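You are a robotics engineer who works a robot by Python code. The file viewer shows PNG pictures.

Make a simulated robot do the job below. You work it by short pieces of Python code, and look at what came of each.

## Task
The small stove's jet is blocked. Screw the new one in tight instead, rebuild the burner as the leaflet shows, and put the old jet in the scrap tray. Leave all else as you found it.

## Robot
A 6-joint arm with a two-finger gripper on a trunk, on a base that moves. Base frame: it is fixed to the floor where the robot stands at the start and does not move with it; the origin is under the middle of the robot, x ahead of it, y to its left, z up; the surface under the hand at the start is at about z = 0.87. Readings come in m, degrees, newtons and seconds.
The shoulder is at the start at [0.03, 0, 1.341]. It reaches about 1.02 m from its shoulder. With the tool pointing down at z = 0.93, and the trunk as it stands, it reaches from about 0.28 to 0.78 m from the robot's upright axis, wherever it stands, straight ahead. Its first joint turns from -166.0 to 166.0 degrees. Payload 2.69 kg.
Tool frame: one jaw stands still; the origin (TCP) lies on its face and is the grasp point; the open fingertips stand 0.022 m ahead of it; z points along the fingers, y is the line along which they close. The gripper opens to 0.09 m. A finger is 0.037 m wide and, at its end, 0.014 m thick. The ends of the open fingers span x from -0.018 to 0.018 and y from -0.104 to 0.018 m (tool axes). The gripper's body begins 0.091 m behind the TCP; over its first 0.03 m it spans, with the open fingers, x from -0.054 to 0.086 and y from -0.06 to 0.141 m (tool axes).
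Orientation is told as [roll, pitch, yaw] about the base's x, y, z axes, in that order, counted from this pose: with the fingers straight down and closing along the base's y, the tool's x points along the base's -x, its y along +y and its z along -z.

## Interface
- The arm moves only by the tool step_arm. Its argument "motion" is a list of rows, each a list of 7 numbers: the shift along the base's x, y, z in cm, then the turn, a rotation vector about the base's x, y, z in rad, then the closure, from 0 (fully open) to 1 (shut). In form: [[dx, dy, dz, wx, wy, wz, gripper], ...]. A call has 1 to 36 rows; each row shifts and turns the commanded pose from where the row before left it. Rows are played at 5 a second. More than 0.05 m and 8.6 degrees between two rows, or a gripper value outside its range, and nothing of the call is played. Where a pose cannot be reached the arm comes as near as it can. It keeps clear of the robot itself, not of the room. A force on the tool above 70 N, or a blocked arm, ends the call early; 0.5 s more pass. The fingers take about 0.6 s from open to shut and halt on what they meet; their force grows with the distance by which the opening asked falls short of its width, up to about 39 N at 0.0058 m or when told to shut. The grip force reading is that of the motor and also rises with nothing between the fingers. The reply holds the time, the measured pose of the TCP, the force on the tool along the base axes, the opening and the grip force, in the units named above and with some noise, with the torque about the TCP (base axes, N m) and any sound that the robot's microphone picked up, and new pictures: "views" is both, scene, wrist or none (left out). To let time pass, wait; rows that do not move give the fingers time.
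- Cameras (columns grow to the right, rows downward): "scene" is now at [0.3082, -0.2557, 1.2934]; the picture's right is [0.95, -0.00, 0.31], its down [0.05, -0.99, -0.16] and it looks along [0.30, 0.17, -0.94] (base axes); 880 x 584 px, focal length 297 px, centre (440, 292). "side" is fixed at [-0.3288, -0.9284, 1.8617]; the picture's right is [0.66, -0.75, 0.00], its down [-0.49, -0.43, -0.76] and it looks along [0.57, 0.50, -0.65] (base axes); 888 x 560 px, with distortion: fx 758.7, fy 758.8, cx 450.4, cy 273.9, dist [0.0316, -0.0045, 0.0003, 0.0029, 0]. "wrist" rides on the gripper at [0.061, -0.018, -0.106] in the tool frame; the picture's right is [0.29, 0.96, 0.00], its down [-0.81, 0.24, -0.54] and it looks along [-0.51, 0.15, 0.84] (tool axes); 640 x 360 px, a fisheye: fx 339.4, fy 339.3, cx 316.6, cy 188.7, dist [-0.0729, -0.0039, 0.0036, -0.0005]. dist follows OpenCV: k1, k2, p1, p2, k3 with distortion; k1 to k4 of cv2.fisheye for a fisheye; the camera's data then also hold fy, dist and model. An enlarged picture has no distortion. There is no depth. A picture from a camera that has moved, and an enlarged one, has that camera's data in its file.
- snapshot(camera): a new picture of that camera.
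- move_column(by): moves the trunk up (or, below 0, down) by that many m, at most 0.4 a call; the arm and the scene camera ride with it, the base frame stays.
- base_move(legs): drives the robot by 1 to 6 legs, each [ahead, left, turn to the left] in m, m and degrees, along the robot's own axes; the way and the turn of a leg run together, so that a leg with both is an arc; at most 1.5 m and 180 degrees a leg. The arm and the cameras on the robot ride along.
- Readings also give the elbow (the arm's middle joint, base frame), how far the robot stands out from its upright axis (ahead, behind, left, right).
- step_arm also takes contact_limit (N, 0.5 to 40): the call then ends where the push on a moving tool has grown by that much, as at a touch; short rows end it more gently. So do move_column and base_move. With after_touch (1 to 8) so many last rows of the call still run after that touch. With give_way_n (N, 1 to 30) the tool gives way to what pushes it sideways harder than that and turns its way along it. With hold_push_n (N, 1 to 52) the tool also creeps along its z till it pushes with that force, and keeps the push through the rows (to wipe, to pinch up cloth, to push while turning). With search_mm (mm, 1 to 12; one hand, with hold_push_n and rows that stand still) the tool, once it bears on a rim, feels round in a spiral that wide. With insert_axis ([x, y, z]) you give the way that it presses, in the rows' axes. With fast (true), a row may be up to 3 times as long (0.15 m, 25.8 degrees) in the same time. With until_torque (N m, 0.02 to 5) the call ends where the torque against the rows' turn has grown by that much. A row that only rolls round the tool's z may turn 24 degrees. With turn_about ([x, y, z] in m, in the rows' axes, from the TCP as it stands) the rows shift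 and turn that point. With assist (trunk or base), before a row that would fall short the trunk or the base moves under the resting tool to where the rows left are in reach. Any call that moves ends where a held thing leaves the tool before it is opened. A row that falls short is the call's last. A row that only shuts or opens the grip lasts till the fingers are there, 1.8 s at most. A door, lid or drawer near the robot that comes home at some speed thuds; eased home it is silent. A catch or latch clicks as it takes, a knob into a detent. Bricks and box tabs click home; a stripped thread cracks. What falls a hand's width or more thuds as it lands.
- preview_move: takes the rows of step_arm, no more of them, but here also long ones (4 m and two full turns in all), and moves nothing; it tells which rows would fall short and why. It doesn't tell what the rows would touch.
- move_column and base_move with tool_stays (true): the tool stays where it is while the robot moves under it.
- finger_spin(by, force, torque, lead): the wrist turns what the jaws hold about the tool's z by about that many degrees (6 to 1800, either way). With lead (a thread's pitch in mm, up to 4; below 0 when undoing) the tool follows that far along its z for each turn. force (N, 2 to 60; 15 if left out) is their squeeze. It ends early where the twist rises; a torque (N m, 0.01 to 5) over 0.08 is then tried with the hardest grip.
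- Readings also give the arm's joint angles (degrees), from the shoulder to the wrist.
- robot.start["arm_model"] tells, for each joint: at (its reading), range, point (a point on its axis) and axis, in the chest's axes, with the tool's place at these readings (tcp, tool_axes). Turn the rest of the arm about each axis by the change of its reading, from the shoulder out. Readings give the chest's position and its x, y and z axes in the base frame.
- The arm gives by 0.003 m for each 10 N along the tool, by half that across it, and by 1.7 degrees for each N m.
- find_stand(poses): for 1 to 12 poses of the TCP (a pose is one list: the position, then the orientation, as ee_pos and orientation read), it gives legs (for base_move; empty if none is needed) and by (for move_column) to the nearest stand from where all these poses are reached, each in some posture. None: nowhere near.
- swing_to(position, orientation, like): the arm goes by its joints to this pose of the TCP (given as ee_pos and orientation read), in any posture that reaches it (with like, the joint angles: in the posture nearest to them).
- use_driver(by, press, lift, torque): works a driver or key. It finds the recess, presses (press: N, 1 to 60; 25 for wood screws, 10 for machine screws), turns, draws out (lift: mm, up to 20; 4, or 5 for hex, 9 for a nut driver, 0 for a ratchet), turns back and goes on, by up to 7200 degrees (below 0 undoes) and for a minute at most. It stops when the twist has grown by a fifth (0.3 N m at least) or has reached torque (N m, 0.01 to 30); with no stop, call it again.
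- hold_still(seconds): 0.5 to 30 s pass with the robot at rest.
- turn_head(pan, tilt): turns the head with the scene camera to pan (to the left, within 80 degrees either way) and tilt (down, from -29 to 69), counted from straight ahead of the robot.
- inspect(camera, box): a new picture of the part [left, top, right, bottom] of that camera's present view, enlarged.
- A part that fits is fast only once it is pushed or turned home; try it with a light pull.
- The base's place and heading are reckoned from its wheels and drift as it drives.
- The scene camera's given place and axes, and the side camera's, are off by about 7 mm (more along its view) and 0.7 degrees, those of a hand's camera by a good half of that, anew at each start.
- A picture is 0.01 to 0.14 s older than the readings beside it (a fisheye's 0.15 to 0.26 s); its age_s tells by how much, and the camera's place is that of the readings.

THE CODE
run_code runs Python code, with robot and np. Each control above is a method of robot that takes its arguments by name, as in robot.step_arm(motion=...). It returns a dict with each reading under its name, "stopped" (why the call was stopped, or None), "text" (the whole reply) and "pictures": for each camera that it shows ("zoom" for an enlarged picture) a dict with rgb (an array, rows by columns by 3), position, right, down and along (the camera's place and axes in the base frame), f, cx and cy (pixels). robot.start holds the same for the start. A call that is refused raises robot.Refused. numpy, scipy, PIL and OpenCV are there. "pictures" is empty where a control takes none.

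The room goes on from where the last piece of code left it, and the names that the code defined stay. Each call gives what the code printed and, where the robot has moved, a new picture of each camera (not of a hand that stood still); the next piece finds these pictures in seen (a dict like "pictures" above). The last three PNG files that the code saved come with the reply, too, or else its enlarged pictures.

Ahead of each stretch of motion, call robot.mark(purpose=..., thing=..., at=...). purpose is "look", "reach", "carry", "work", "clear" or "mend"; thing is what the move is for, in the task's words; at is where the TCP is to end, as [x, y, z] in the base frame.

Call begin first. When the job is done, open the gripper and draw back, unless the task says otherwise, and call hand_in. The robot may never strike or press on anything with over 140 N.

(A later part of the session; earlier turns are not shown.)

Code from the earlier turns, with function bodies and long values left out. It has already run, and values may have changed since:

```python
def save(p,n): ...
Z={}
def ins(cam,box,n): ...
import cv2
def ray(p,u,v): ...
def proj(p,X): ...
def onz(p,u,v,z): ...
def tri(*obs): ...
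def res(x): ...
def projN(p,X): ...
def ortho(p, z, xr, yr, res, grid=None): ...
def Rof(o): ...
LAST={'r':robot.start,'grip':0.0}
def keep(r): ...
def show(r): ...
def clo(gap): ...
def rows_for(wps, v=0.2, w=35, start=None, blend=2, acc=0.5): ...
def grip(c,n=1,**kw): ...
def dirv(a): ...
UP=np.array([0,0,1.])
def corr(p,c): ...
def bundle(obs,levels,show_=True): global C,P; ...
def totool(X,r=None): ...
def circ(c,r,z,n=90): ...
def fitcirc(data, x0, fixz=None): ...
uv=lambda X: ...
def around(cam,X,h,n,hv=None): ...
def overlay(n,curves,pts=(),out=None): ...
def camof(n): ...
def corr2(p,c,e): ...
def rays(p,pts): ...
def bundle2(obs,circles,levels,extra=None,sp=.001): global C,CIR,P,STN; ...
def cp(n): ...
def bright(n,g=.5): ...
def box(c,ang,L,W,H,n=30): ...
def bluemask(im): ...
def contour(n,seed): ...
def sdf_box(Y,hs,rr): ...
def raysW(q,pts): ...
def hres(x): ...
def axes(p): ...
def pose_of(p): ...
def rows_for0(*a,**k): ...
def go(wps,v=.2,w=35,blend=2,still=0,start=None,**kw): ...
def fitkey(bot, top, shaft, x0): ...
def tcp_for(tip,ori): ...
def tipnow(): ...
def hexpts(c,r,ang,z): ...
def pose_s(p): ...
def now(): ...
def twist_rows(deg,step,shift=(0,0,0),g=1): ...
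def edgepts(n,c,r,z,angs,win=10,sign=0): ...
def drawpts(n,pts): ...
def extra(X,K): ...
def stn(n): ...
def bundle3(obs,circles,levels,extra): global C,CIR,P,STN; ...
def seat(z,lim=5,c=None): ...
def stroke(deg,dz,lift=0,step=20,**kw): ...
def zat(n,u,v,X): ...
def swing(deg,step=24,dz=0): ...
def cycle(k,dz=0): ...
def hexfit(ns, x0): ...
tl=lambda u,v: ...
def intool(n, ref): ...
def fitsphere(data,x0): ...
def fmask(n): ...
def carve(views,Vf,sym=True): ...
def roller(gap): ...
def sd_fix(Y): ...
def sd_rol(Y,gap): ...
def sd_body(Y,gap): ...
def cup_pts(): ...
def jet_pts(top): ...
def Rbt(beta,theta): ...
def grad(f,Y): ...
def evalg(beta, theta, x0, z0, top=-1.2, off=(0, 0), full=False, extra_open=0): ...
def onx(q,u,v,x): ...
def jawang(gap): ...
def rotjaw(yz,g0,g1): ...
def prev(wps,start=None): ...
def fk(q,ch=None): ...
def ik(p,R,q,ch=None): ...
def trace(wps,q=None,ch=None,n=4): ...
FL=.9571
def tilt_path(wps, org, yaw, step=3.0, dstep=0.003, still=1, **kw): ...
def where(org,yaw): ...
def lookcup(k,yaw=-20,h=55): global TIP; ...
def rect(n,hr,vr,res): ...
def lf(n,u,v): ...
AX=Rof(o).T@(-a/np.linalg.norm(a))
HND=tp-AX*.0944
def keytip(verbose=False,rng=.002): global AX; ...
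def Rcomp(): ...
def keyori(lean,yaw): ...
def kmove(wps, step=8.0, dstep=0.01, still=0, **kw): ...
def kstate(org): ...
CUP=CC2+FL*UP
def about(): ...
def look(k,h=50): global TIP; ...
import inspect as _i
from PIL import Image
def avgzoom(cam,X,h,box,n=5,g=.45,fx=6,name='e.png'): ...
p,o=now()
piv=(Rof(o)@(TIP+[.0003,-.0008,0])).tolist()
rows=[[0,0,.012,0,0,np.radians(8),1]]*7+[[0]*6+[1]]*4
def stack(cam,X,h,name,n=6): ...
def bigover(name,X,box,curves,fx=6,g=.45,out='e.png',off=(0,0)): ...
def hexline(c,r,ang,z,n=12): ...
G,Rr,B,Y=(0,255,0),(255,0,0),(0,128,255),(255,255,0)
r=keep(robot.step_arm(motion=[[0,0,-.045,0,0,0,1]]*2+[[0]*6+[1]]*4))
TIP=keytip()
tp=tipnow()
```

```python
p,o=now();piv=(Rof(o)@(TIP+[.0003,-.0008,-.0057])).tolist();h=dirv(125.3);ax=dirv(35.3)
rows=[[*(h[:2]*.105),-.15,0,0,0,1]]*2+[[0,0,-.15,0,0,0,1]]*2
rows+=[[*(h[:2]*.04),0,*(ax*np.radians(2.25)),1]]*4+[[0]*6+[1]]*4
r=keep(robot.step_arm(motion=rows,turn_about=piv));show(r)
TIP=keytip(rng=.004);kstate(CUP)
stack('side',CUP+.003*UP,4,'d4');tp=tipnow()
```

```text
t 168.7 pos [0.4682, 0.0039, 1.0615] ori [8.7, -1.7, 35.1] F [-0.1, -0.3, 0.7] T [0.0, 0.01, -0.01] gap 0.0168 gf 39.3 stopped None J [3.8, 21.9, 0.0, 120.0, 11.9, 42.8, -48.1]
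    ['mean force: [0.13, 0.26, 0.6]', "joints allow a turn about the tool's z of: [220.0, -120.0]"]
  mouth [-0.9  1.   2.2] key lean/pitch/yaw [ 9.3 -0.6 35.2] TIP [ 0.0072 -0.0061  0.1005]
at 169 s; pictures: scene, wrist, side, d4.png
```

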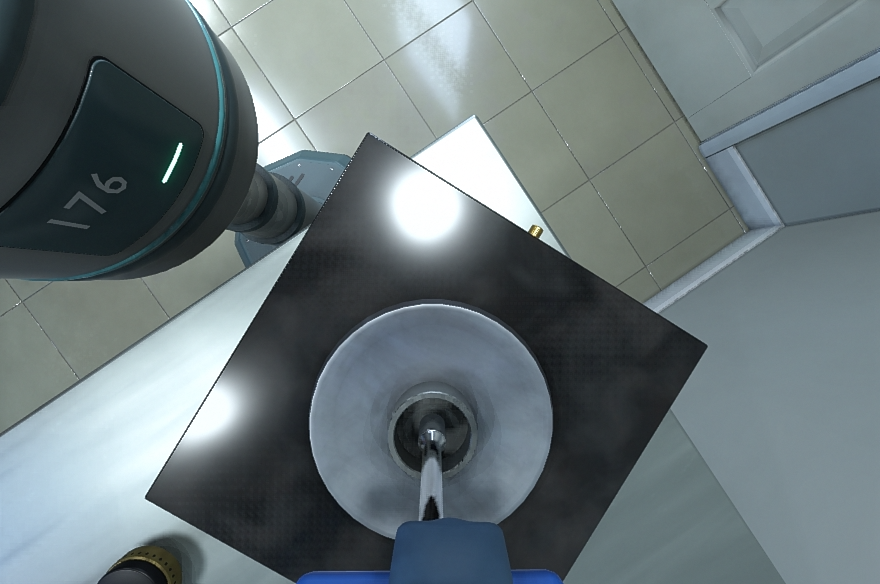

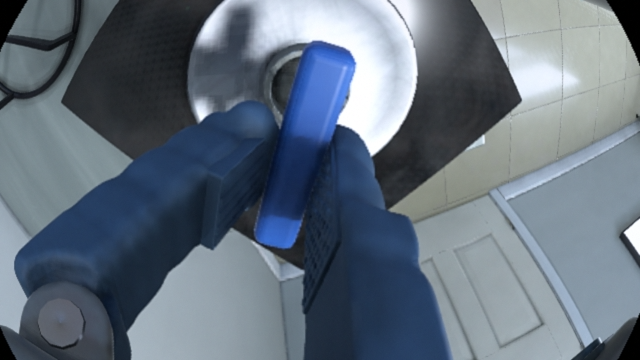

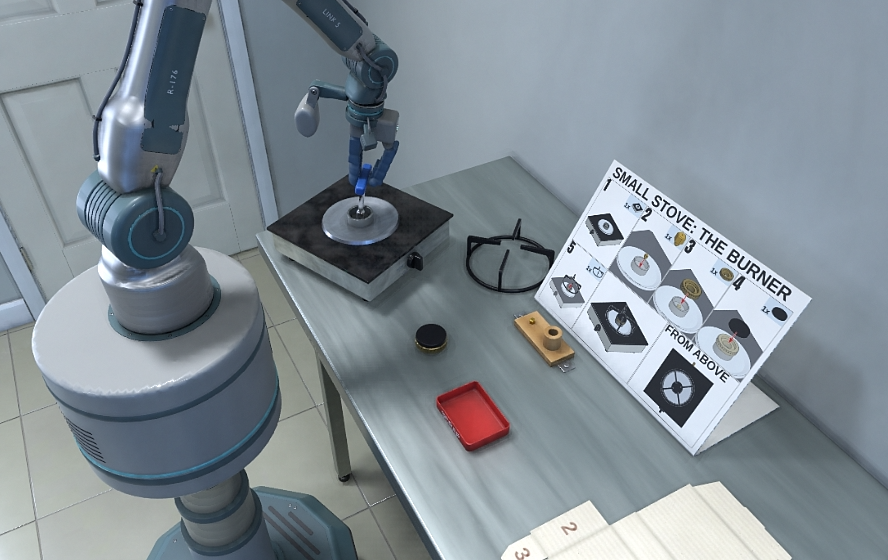

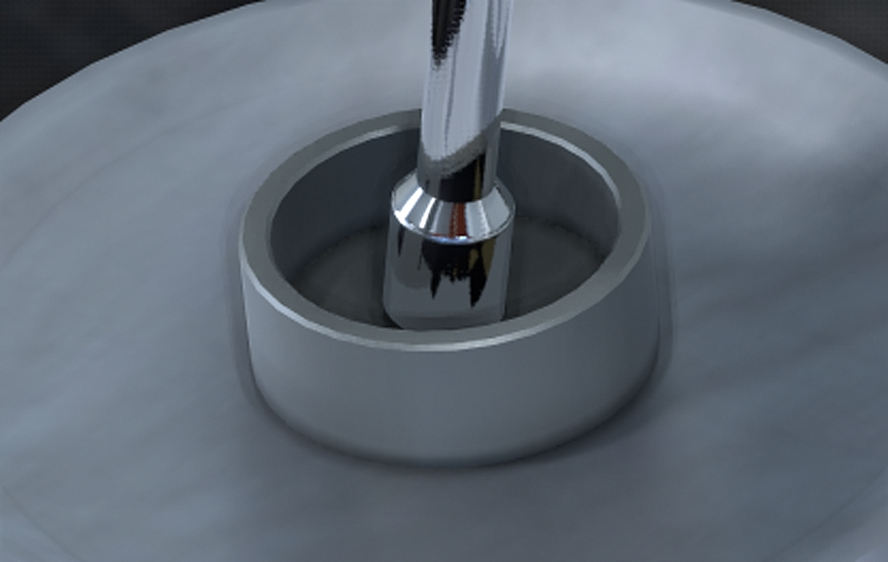

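```python
rows=[[*(h[:2]*.06),0,0,0,0,1]]*2+[[0,0,.075,0,0,0,1]]*4+[[0]*6+[1]]*4
r=keep(robot.step_arm(motion=rows));show(r)
TIP=keytip(rng=.003);kstate(CUP)
stack('side',CUP+.003*UP,4,'d4');tp=tipnow()
bigover('d4',CUP+.003*UP,(80,50),[(circ(CUP,.0035,FL),B),(hexline(CUP,.00575,35.3+90,FL+.0042),Rr),(hexline(CUP,.00575,35.3+90,FL+.0066),G)],fx=6,out='f.png')
```

```text
t 170.8 pos [0.4668, 0.0075, 1.0642] ori [8.3, -1.7, 35.2] F [1.5, -3.1, -1.5] T [-0.28, -0.16, 0.03] gap 0.0168 gf 39.0 stopped None J [3.1, 21.3, 0.0, 120.3, 11.1, 42.6, -47.0]
    ['mean force: [1.39, -2.84, -0.87]', "joints allow a turn about the tool's z of: [220.0, -120.0]"]
  mouth [-0.7  1.2  4.6] key lean/pitch/yaw [ 7.8 -0.5 35.3] TIP [ 0.0072 -0.0076  0.1005]
at 171 s; pictures: scene, wrist, side, d4.png, f.png
```

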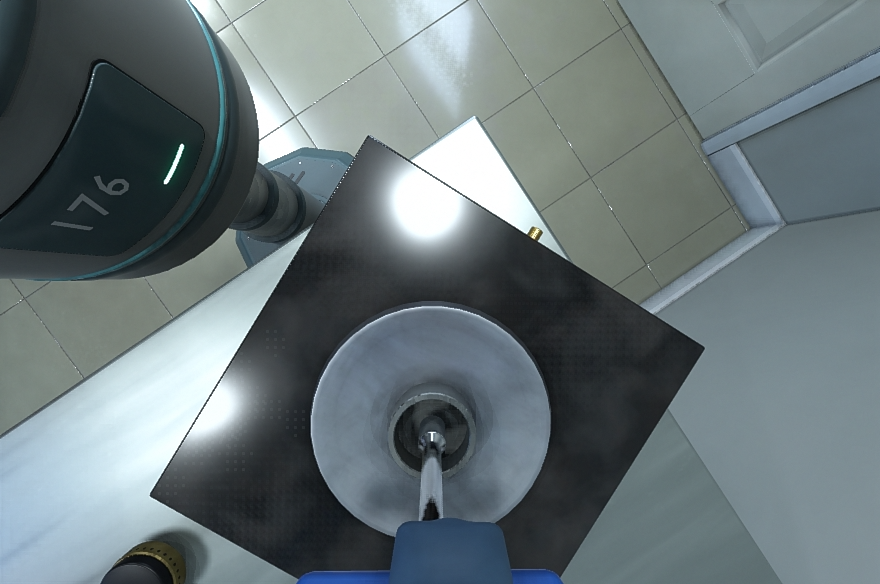

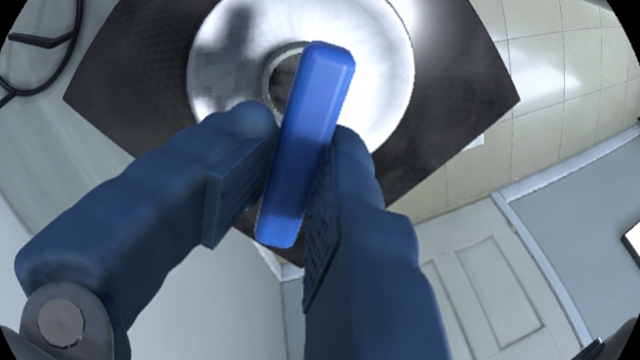

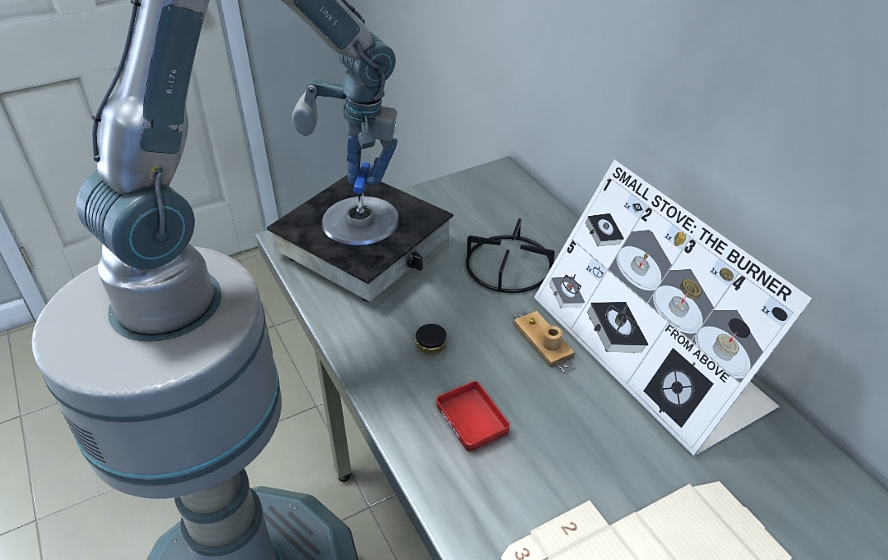

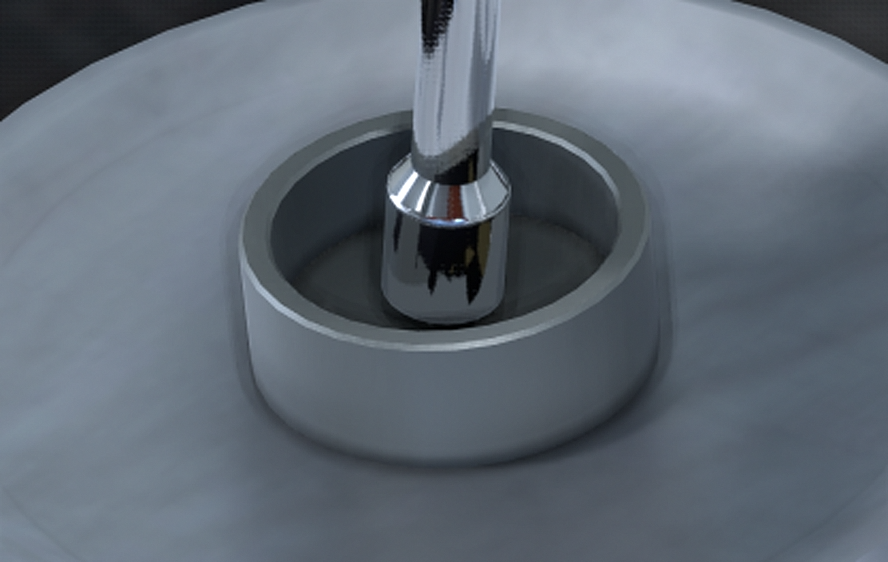

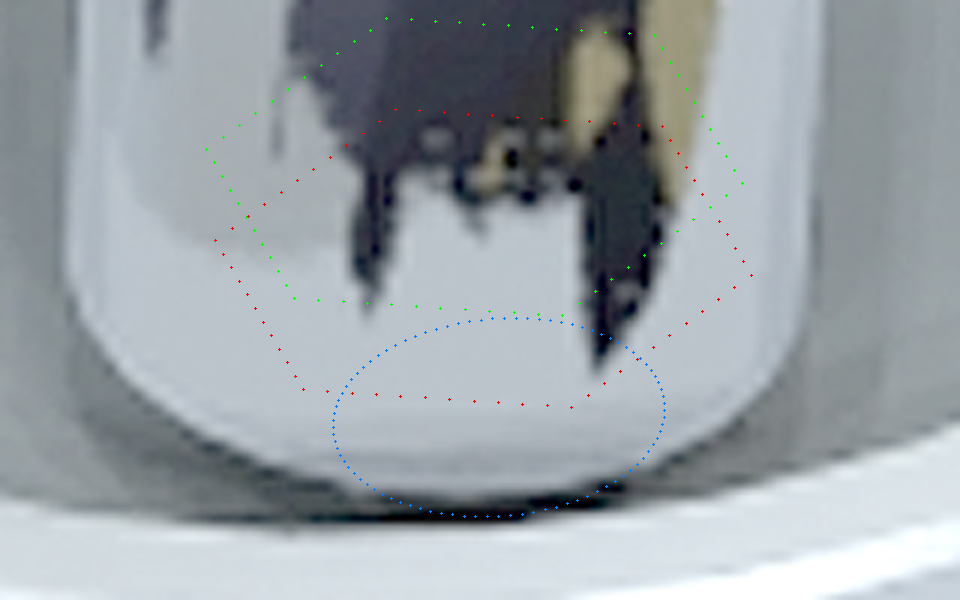

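```python
rows=[[0,0,.075,0,0,0,1]]*4+[[0]*6+[1]]*4
r=keep(robot.step_arm(motion=rows));show(r)
TIP=keytip(rng=.003);kstate(CUP)
stack('side',CUP+.003*UP,4,'d4');tp=tipnow();stack('scene',CUP+.001*UP,9,'s4')
bigover('d4',CUP+.003*UP,(80,50),[(circ(CUP,.0035,FL),B),(hexline(CUP,.00575,35.3+90,FL+.0042),Rr),(hexline(CUP,.00575,35.3+90,FL+.0066),G)],fx=6,out='f.png')
bigover('s4',CUP+.001*UP,(250,150),[(circ(CUP,.0035,FL),B)],fx=2,out='g.png')
```

```text
t 172.5 pos [0.466, 0.0084, 1.0677] ori [8.6, -1.8, 35.1] F [1.4, -1.4, -2.2] T [0.01, 0.0, 0.0] gap 0.0168 gf 39.1 stopped None J [3.3, 20.8, 0.0, 120.2, 11.5, 43.4, -47.2]
    ['mean force: [0.9, -1.61, -0.97]', "joints allow a turn about the tool's z of: [220.0, -120.0]"]
  mouth [-0.9  1.3  8.6] key lean/pitch/yaw [ 7.2 -0.4 35.3] TIP [ 0.0075 -0.009   0.1005]
at 174 s; pictures: scene, wrist, side, s4.png, f.png, g.png
```

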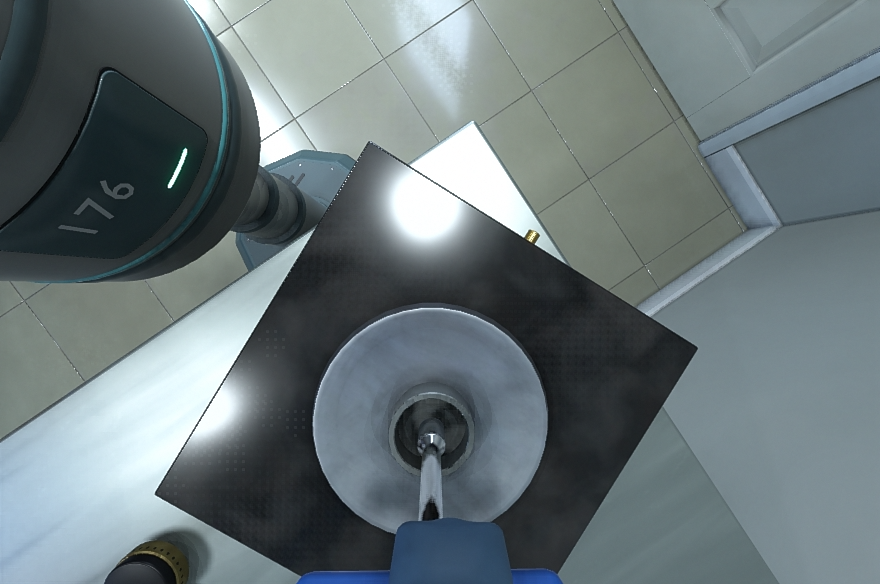

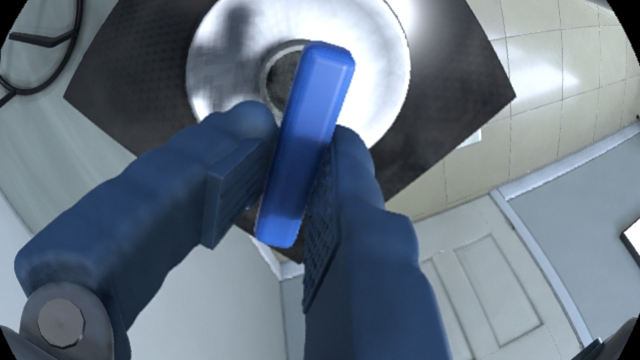

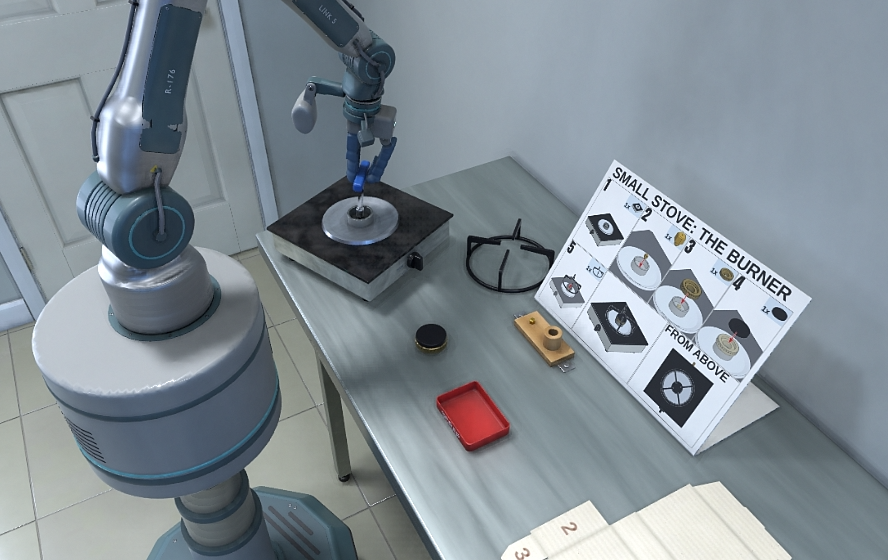

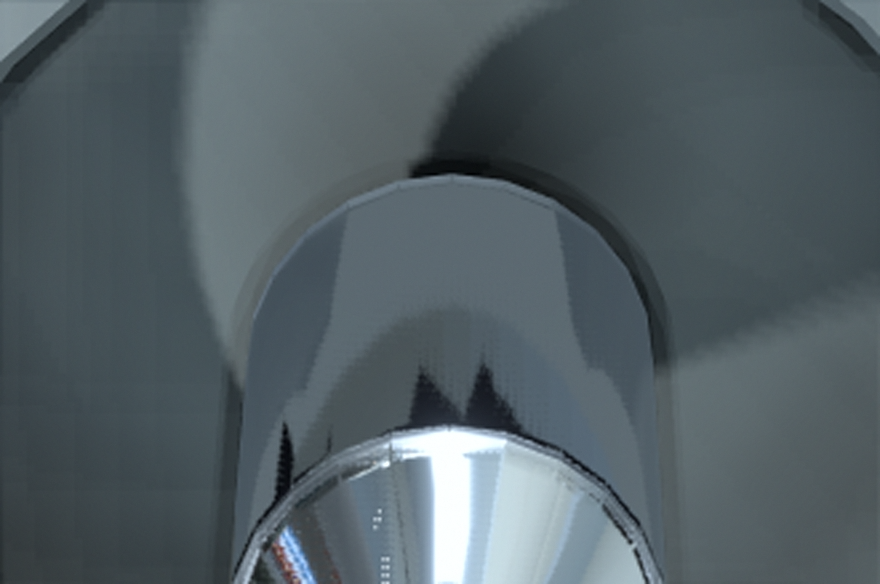

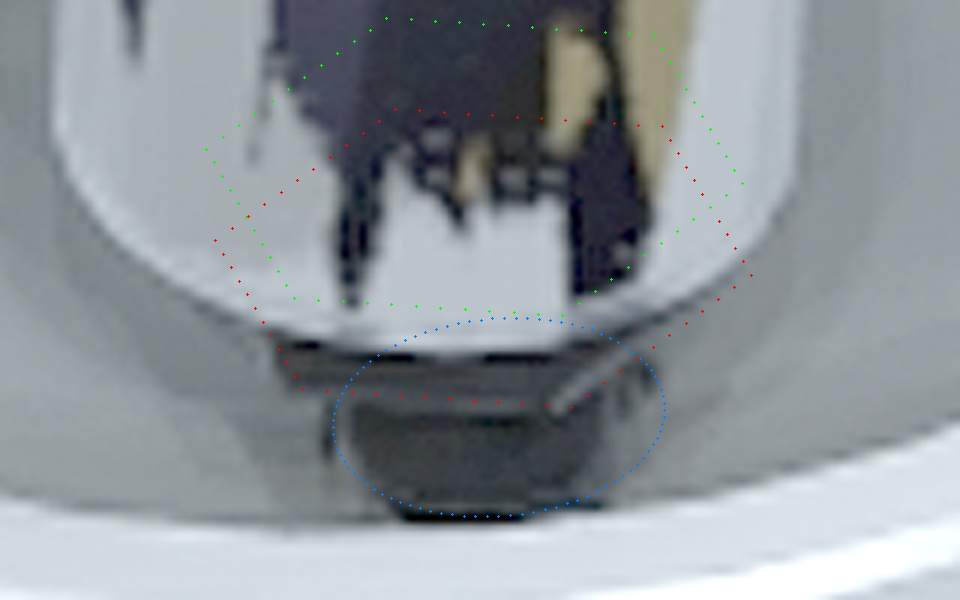

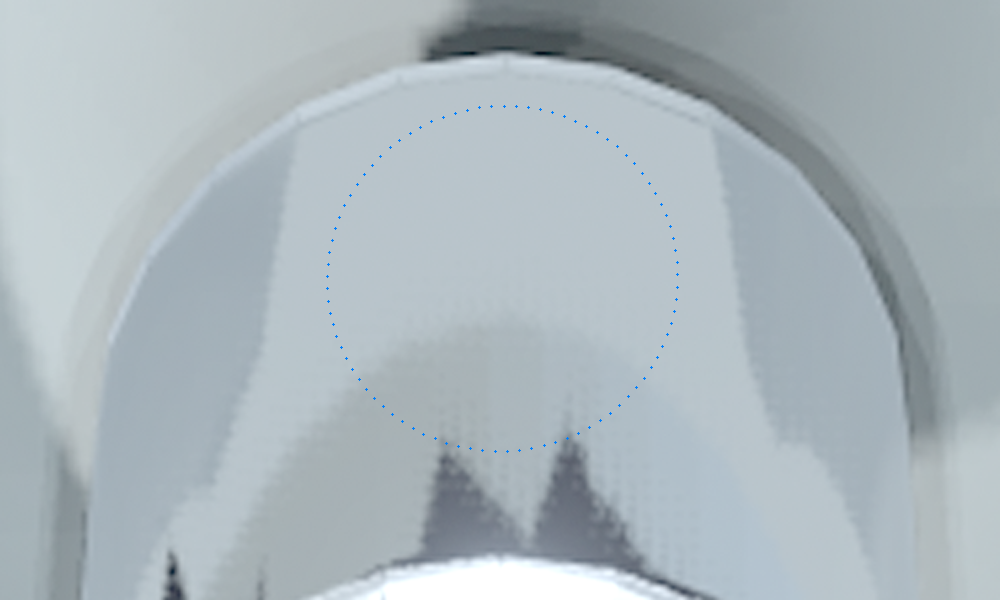

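```python
q=ins('side',[660,218,700,258],'l1');q=ins('side',[612,232,672,298],'l2');q=ins('side',[515,305,555,335],'l3')
r=keep(robot.hold_still(seconds=.5));show(r)
```

```text
t 175.0 pos [0.4659, 0.0085, 1.0676] ori [8.5, -1.9, 35.1] F [0.0, -1.8, -1.3] T [-0.14, -0.11, -0.02] gap 0.0168 gf 38.6 stopped None J [3.2, 20.8, 0.0, 120.2, 11.4, 43.2, -47.1]
    ['mean force: [1.42, -1.35, -0.7]']
at 175 s; pictures: scene, wrist, side, l1.png, l2.png, l3.png
```

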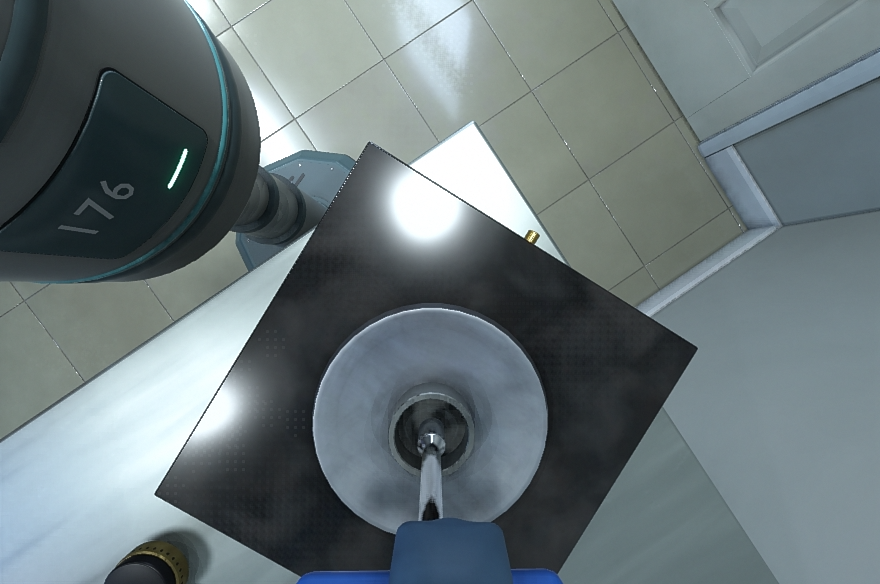

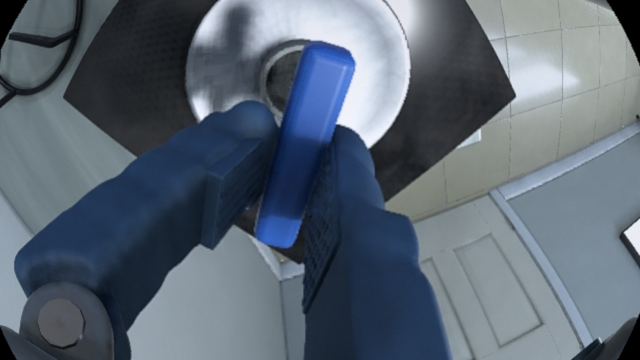

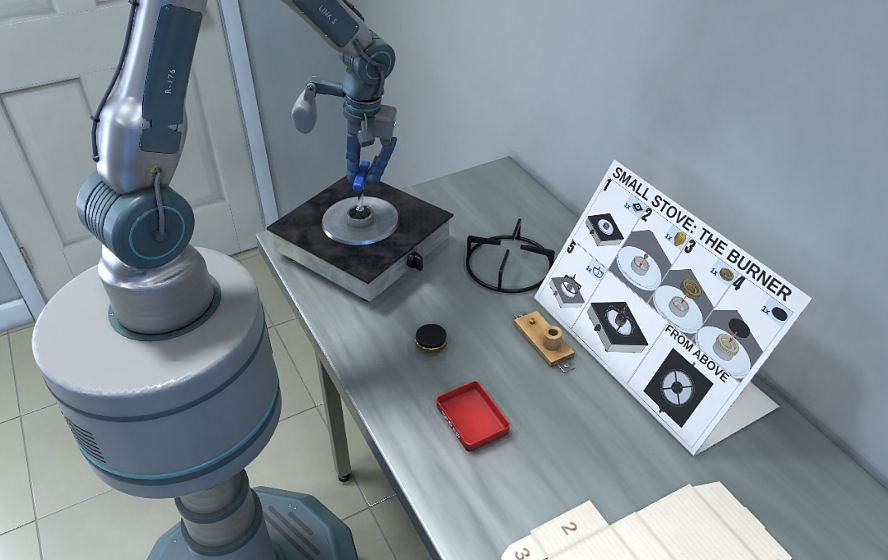

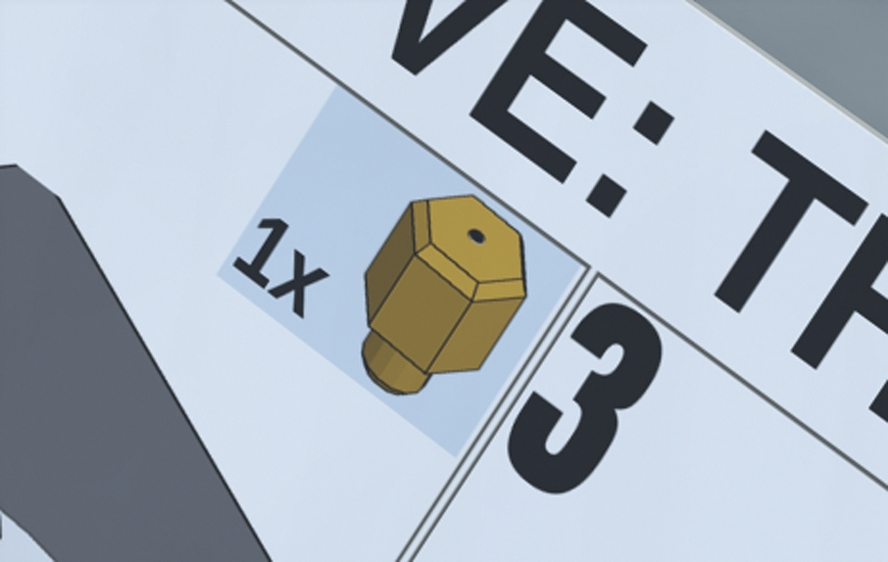

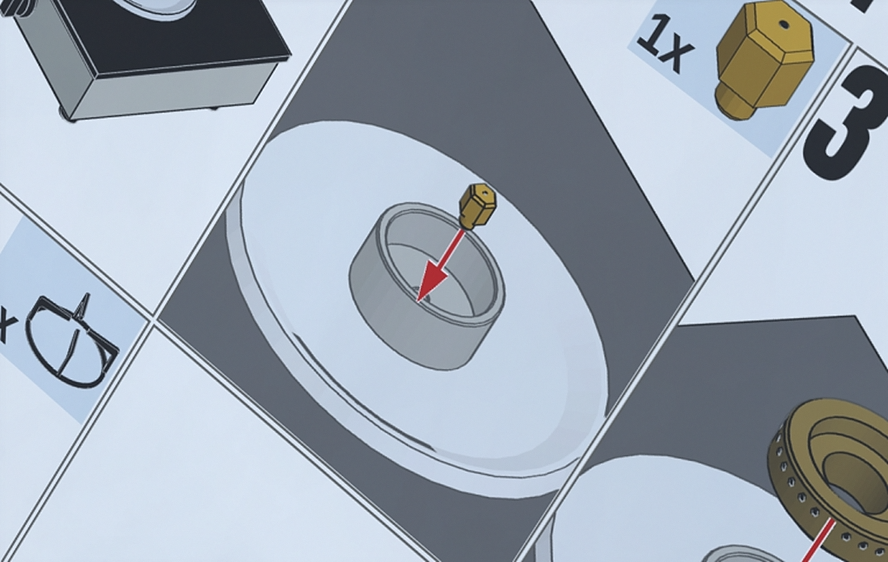

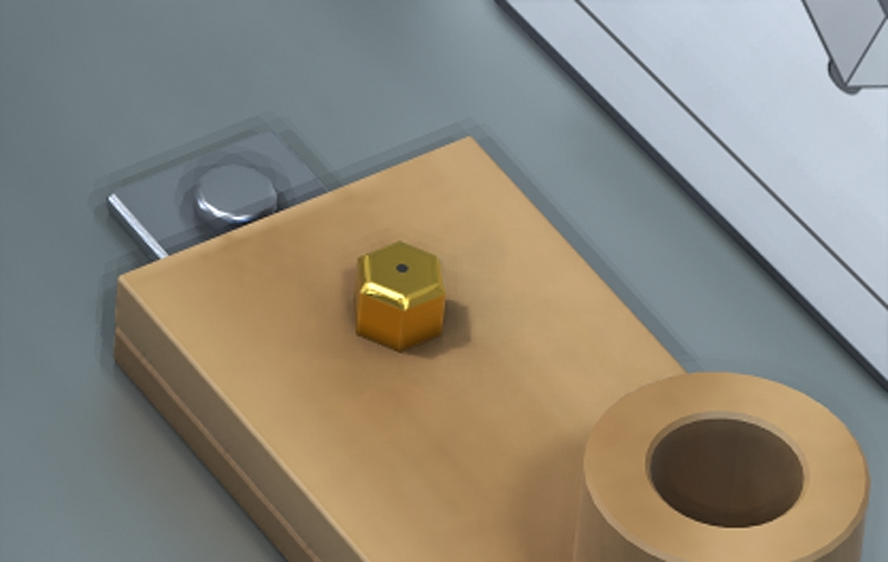

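```python
def hm(a,z,hd=125.3,l=0): return CUP+dirv(hd)*a/1000+dirv(hd-90)*l/1000+UP*z/1000
def rep(r=None,hd=125.3):
    global TIP
    TIP=keytip(rng=.003);t,e=kstate(CUP);dd=(t-CUP)*1000
    r=r or LAST['r'];F=np.array(r.get('mean force',r['wrist_force']));T=np.array(r['wrist_torque'])
    print('  along %.1f lat %.1f z %.1f | F along %.2f lat %.2f z %.2f | T about lat %.2f along %.2f z %.2f'%(dd@dirv(hd),dd@dirv(hd-90),dd[2],F@dirv(hd),F@dirv(hd-90),F[2],T@dirv(hd-90),T@dirv(hd),T[2]))
r=kmove([(hm(1.4,3.8),7.5,35.3),(hm(1.05,3.6),15,35.3)],step=2.5,dstep=.0017,still=4,contact_limit=8)
rep()
stack('side',CUP+.003*UP,4,'d4');
```

```text
t 179.9 pos [0.475, -0.0043, 1.06] ori [16.6, -1.9, 34.9] F [2.3, 2.9, 1.5] T [0.13, -0.2, -0.09] gap 0.0168 gf 38.7 stopped None J [7.7, 25.3, 0.0, 115.4, 17.4, 50.4, -55.4]
    ['mean force: [1.19, 2.17, -0.17]', "joints allow a turn about the tool's z of: [220.0, -110.0]"]
  mouth [-1.2  1.6  3.8] key lean/pitch/yaw [15.7 -0.7 35.2] TIP [ 0.0072 -0.0082  0.1005]
  along 2.0 lat -0.1 z 3.8 | F along 1.08 lat 2.23 z -0.17 | T about lat -0.01 along -0.24 z -0.09
at 180 s; pictures: scene, wrist, side, d4.png
```

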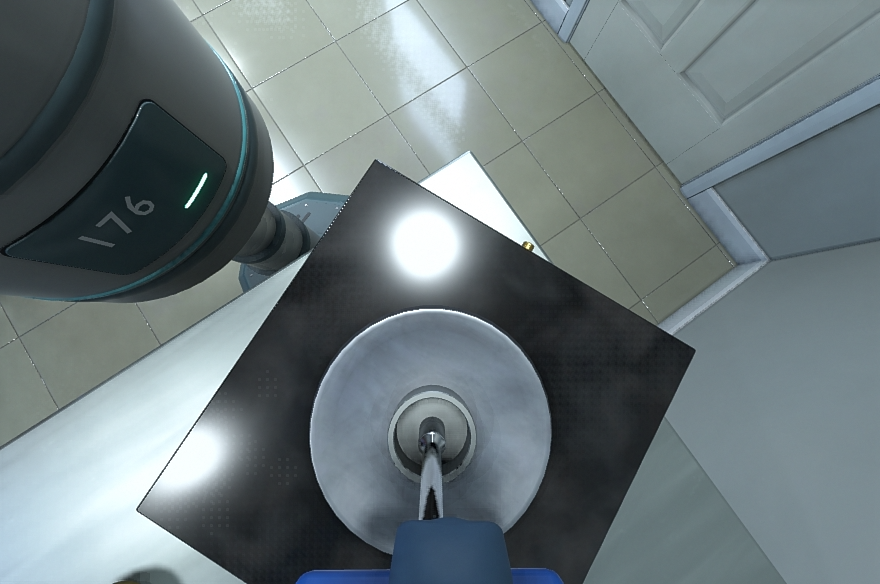

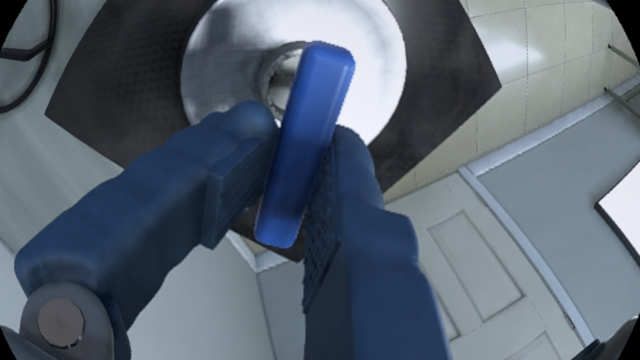

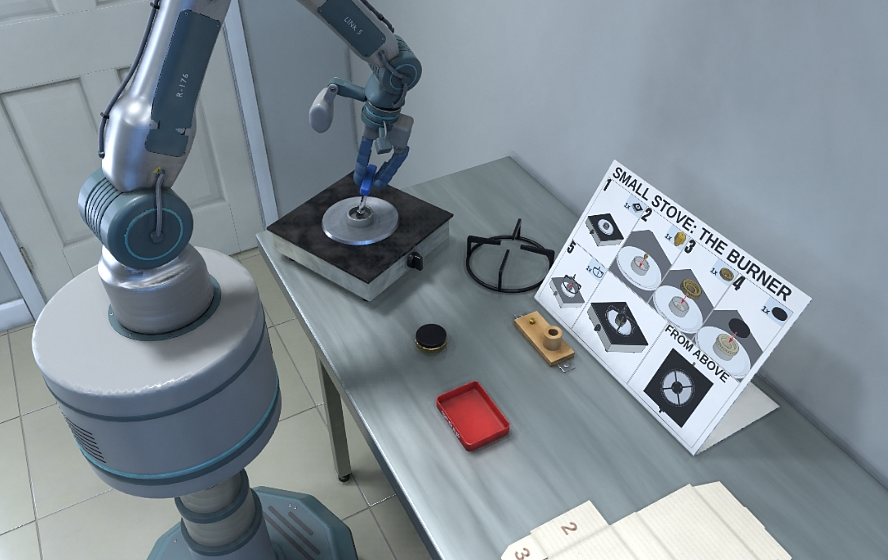

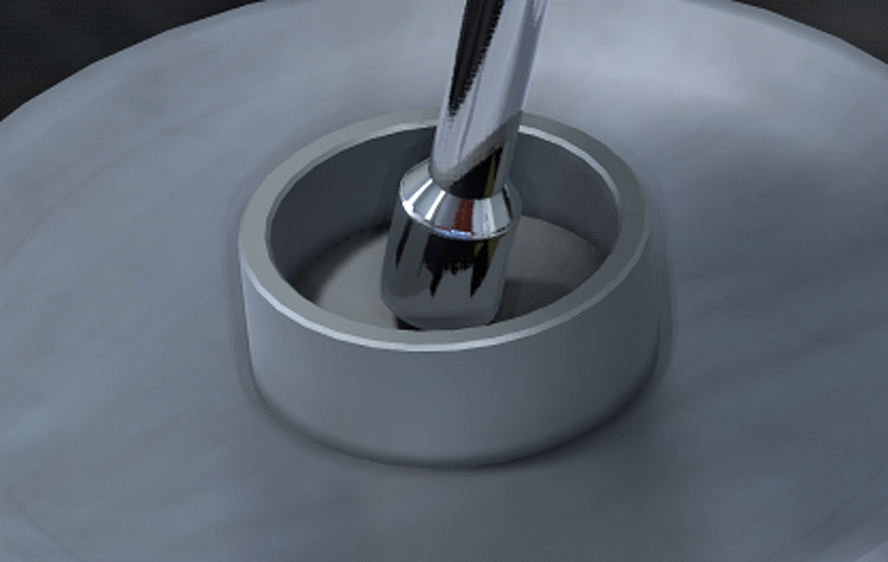

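```python
r=kmove([(hm(2.9,4.3,l=.9),22.5,35.3)],step=1.8,dstep=.0017,still=4)
rep()
stack('side',CUP+.003*UP,4,'d4');
```

```text
t 181.6 pos [0.4834, -0.0118, 1.0583] ori [23.4, -0.5, 35.1] F [-1.1, 0.8, 1.8] T [0.0, 0.06, 0.04] gap 0.0168 gf 39.1 stopped None J [10.3, 30.1, 0.0, 109.4, 19.5, 58.8, -58.3]
    ['mean force: [-1.89, 1.6, 1.52]', "joints allow a turn about the tool's z of: [230.0, -110.0]"]
  mouth [-1.6  2.1  4.4] key lean/pitch/yaw [22.9  0.7 35.6] TIP [ 0.0072 -0.0079  0.1005]
  along 2.6 lat -0.1 z 4.4 | F along 2.40 lat -0.62 z 1.52 | T about lat 0.03 along 0.05 z 0.04
at 182 s; pictures: scene, wrist, side, d4.png
```

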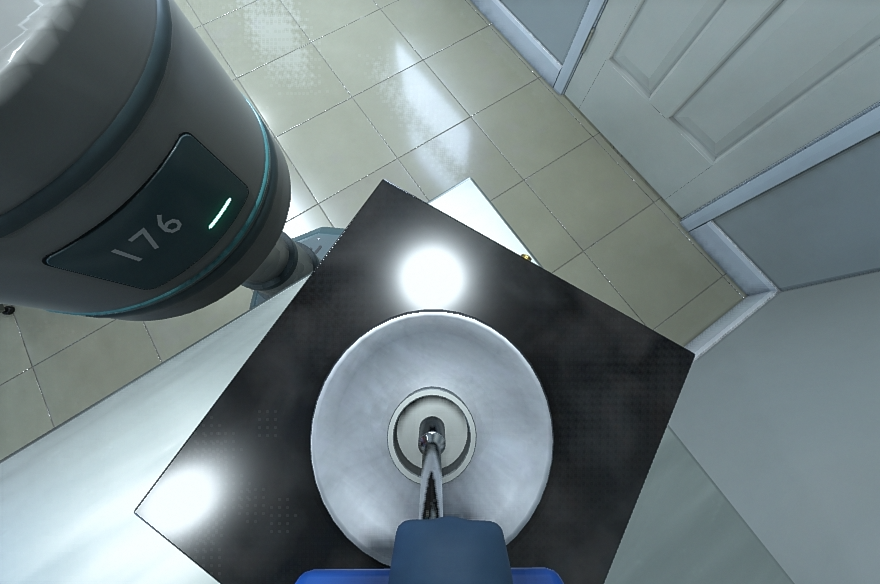

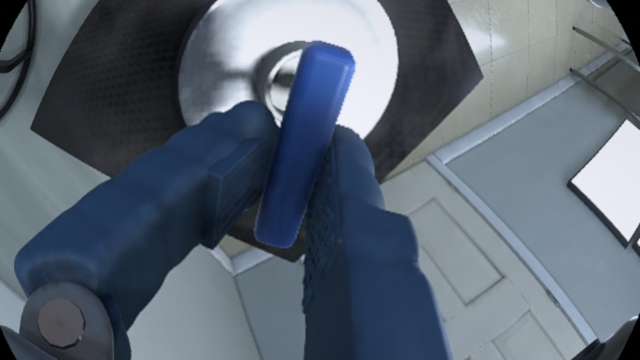

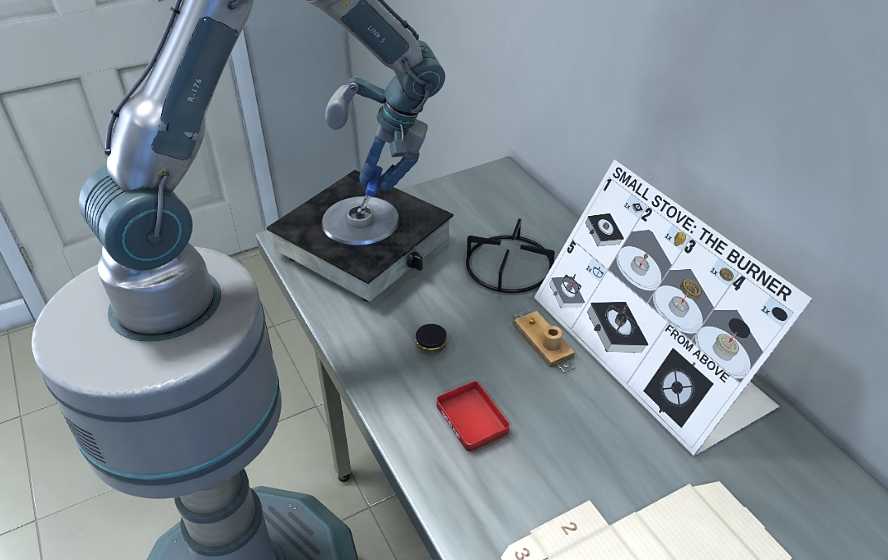

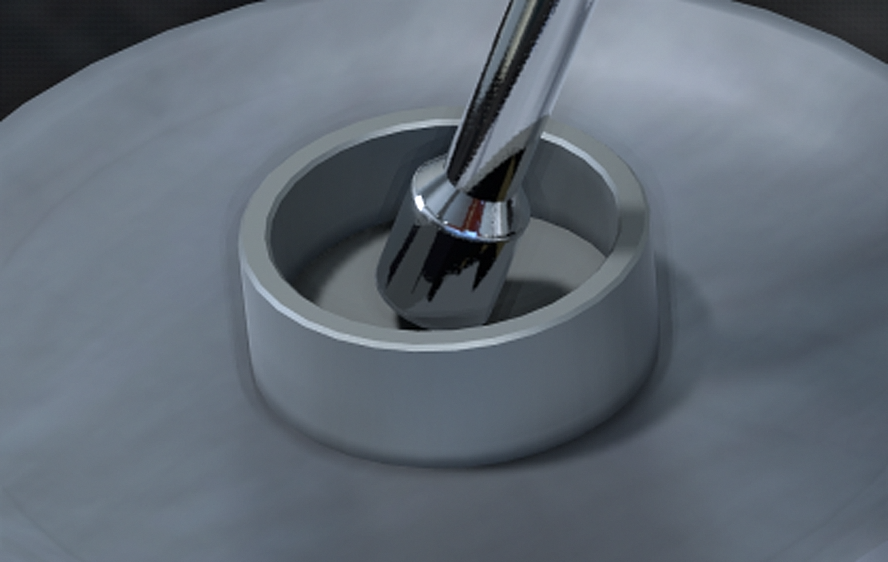

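```python
rows=[[*(h[:2]*.012),.07,0,0,0,1]]*6+[[0]*6+[1]]*5
r=keep(robot.step_arm(motion=rows));show(r)
rep()
stack('side',CUP+.003*UP,4,'d4');
bigover('d4',CUP+.003*UP,(80,50),[(circ(CUP,.0035,FL),B),(hexline(CUP,.00575,35.3+90,FL+.0042),Rr),(hexline(CUP,.00575,35.3+90,FL+.0066),G)],fx=6,out='f.png')
```

```text
t 183.9 pos [0.4838, -0.0115, 1.0595] ori [22.9, -0.3, 35.2] F [-2.3, -0.7, -6.5] T [-0.4, -0.03, 0.07] gap 0.0168 gf 39.2 stopped None J [9.9, 29.6, 0.0, 109.8, 19.1, 58.4, -57.8]
    ['mean force: [-2.29, -0.87, -7.22]', "joints allow a turn about the tool's z of: [230.0, -110.0]"]
  mouth [-1.4  2.1  5.1] key lean/pitch/yaw [22.2  0.9 35.6] TIP [ 0.0072 -0.008   0.1005]
  along 2.5 lat 0.1 z 5.1 | F along 0.61 lat -2.37 z -7.22 | T about lat -0.34 along 0.21 z 0.07
at 184 s; pictures: scene, wrist, side, d4.png, f.png
```

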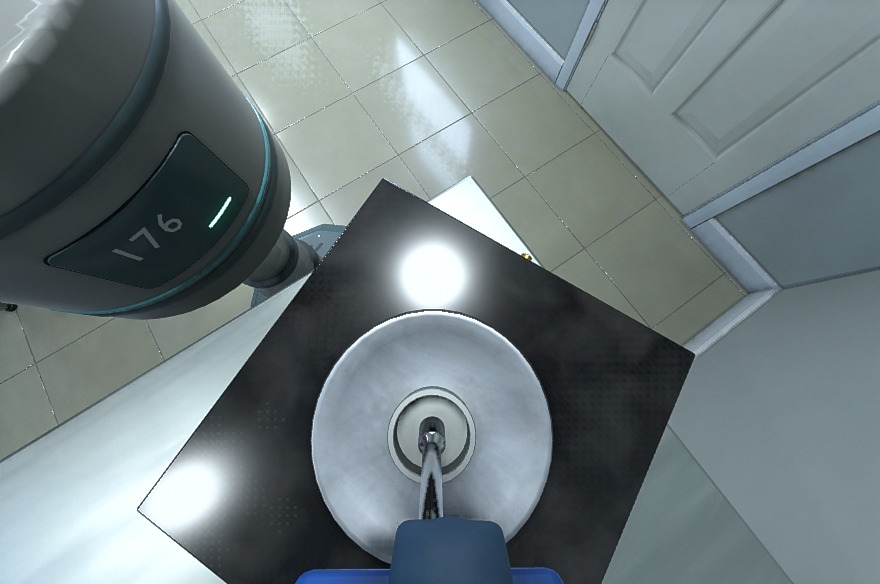

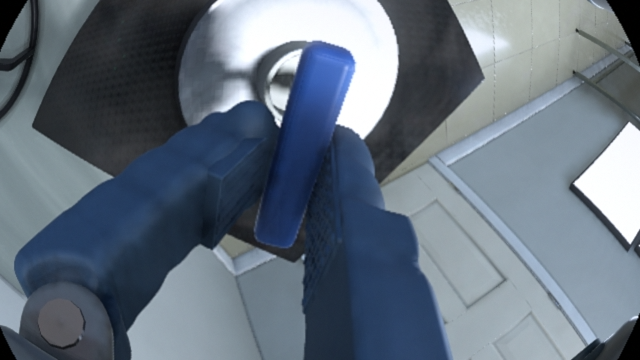

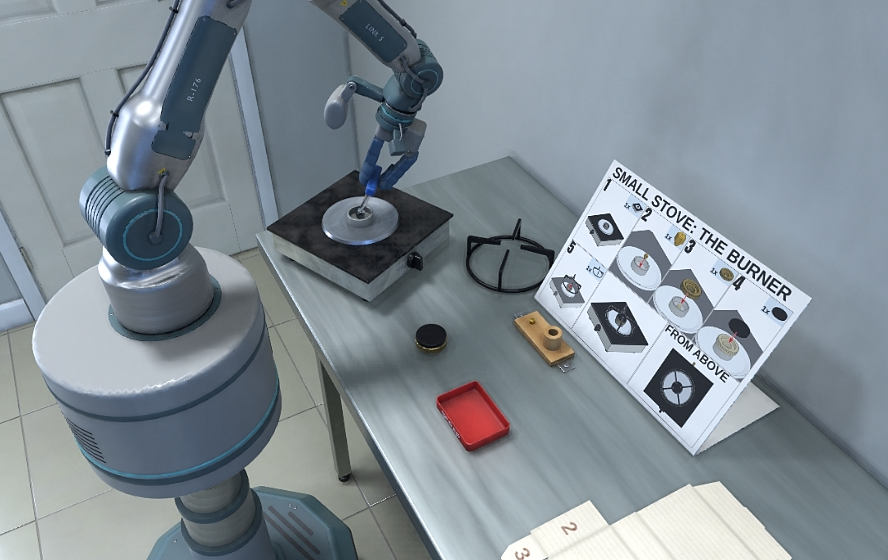

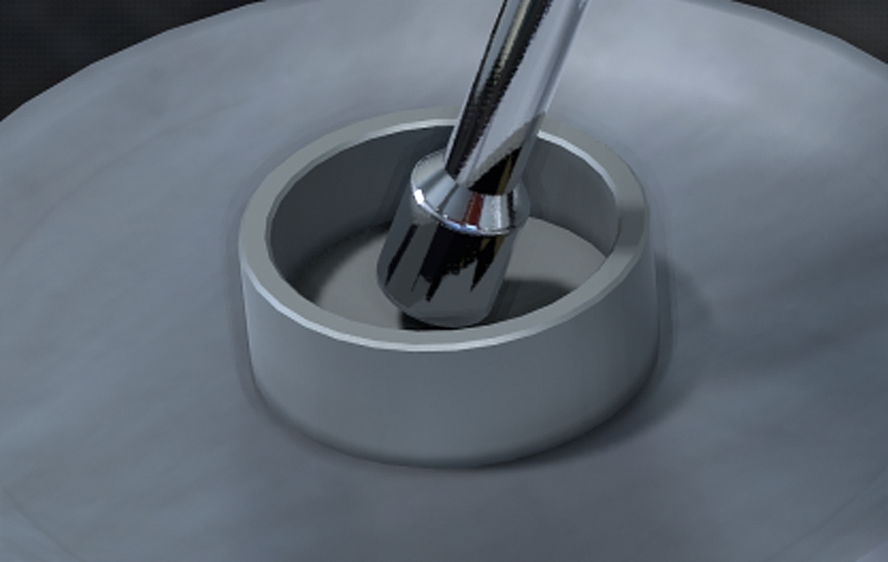

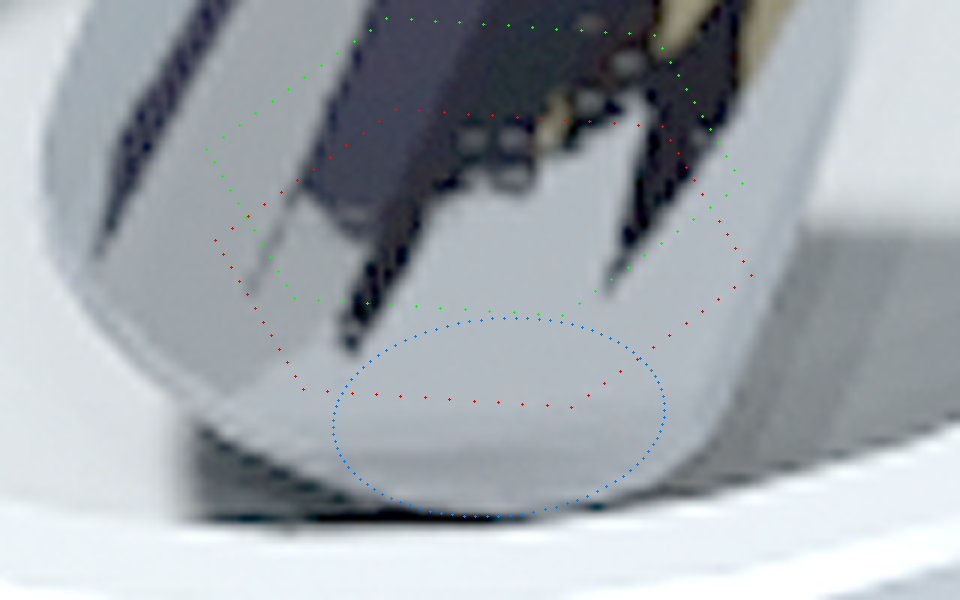

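```python
r=kmove([(hm(1.9,4.6,l=-.5),15,35.6)],step=1.5,dstep=.0017,still=5)
rep()
stack('side',CUP+.003*UP,4,'d4');
bigover('d4',CUP+.003*UP,(80,50),[(circ(CUP,.0035,FL),B),(hexline(CUP,.00575,35.3+90,FL+.0042),Rr),(hexline(CUP,.00575,35.3+90,FL+.0066),G)],fx=6,out='f.png')
```

```text
t 186.0 pos [0.4754, -0.0047, 1.0642] ori [16.3, -1.8, 35.1] F [1.3, -0.5, -1.7] T [-0.09, -0.14, -0.03] gap 0.0168 gf 39.4 stopped None J [7.5, 25.0, 0.0, 115.2, 16.9, 50.9, -54.9]
    ['mean force: [0.68, -0.23, -1.4]', "joints allow a turn about the tool's z of: [220.0, -110.0]"]
  mouth [-0.9  1.1  7.1] key lean/pitch/yaw [15.3 -0.4 35.6] TIP [ 0.0074 -0.0084  0.1005]
  along 1.4 lat -0.1 z 7.1 | F along -0.58 lat 0.42 z -1.40 | T about lat -0.15 along -0.06 z -0.03
at 186 s; pictures: scene, wrist, side, d4.png, f.png
```

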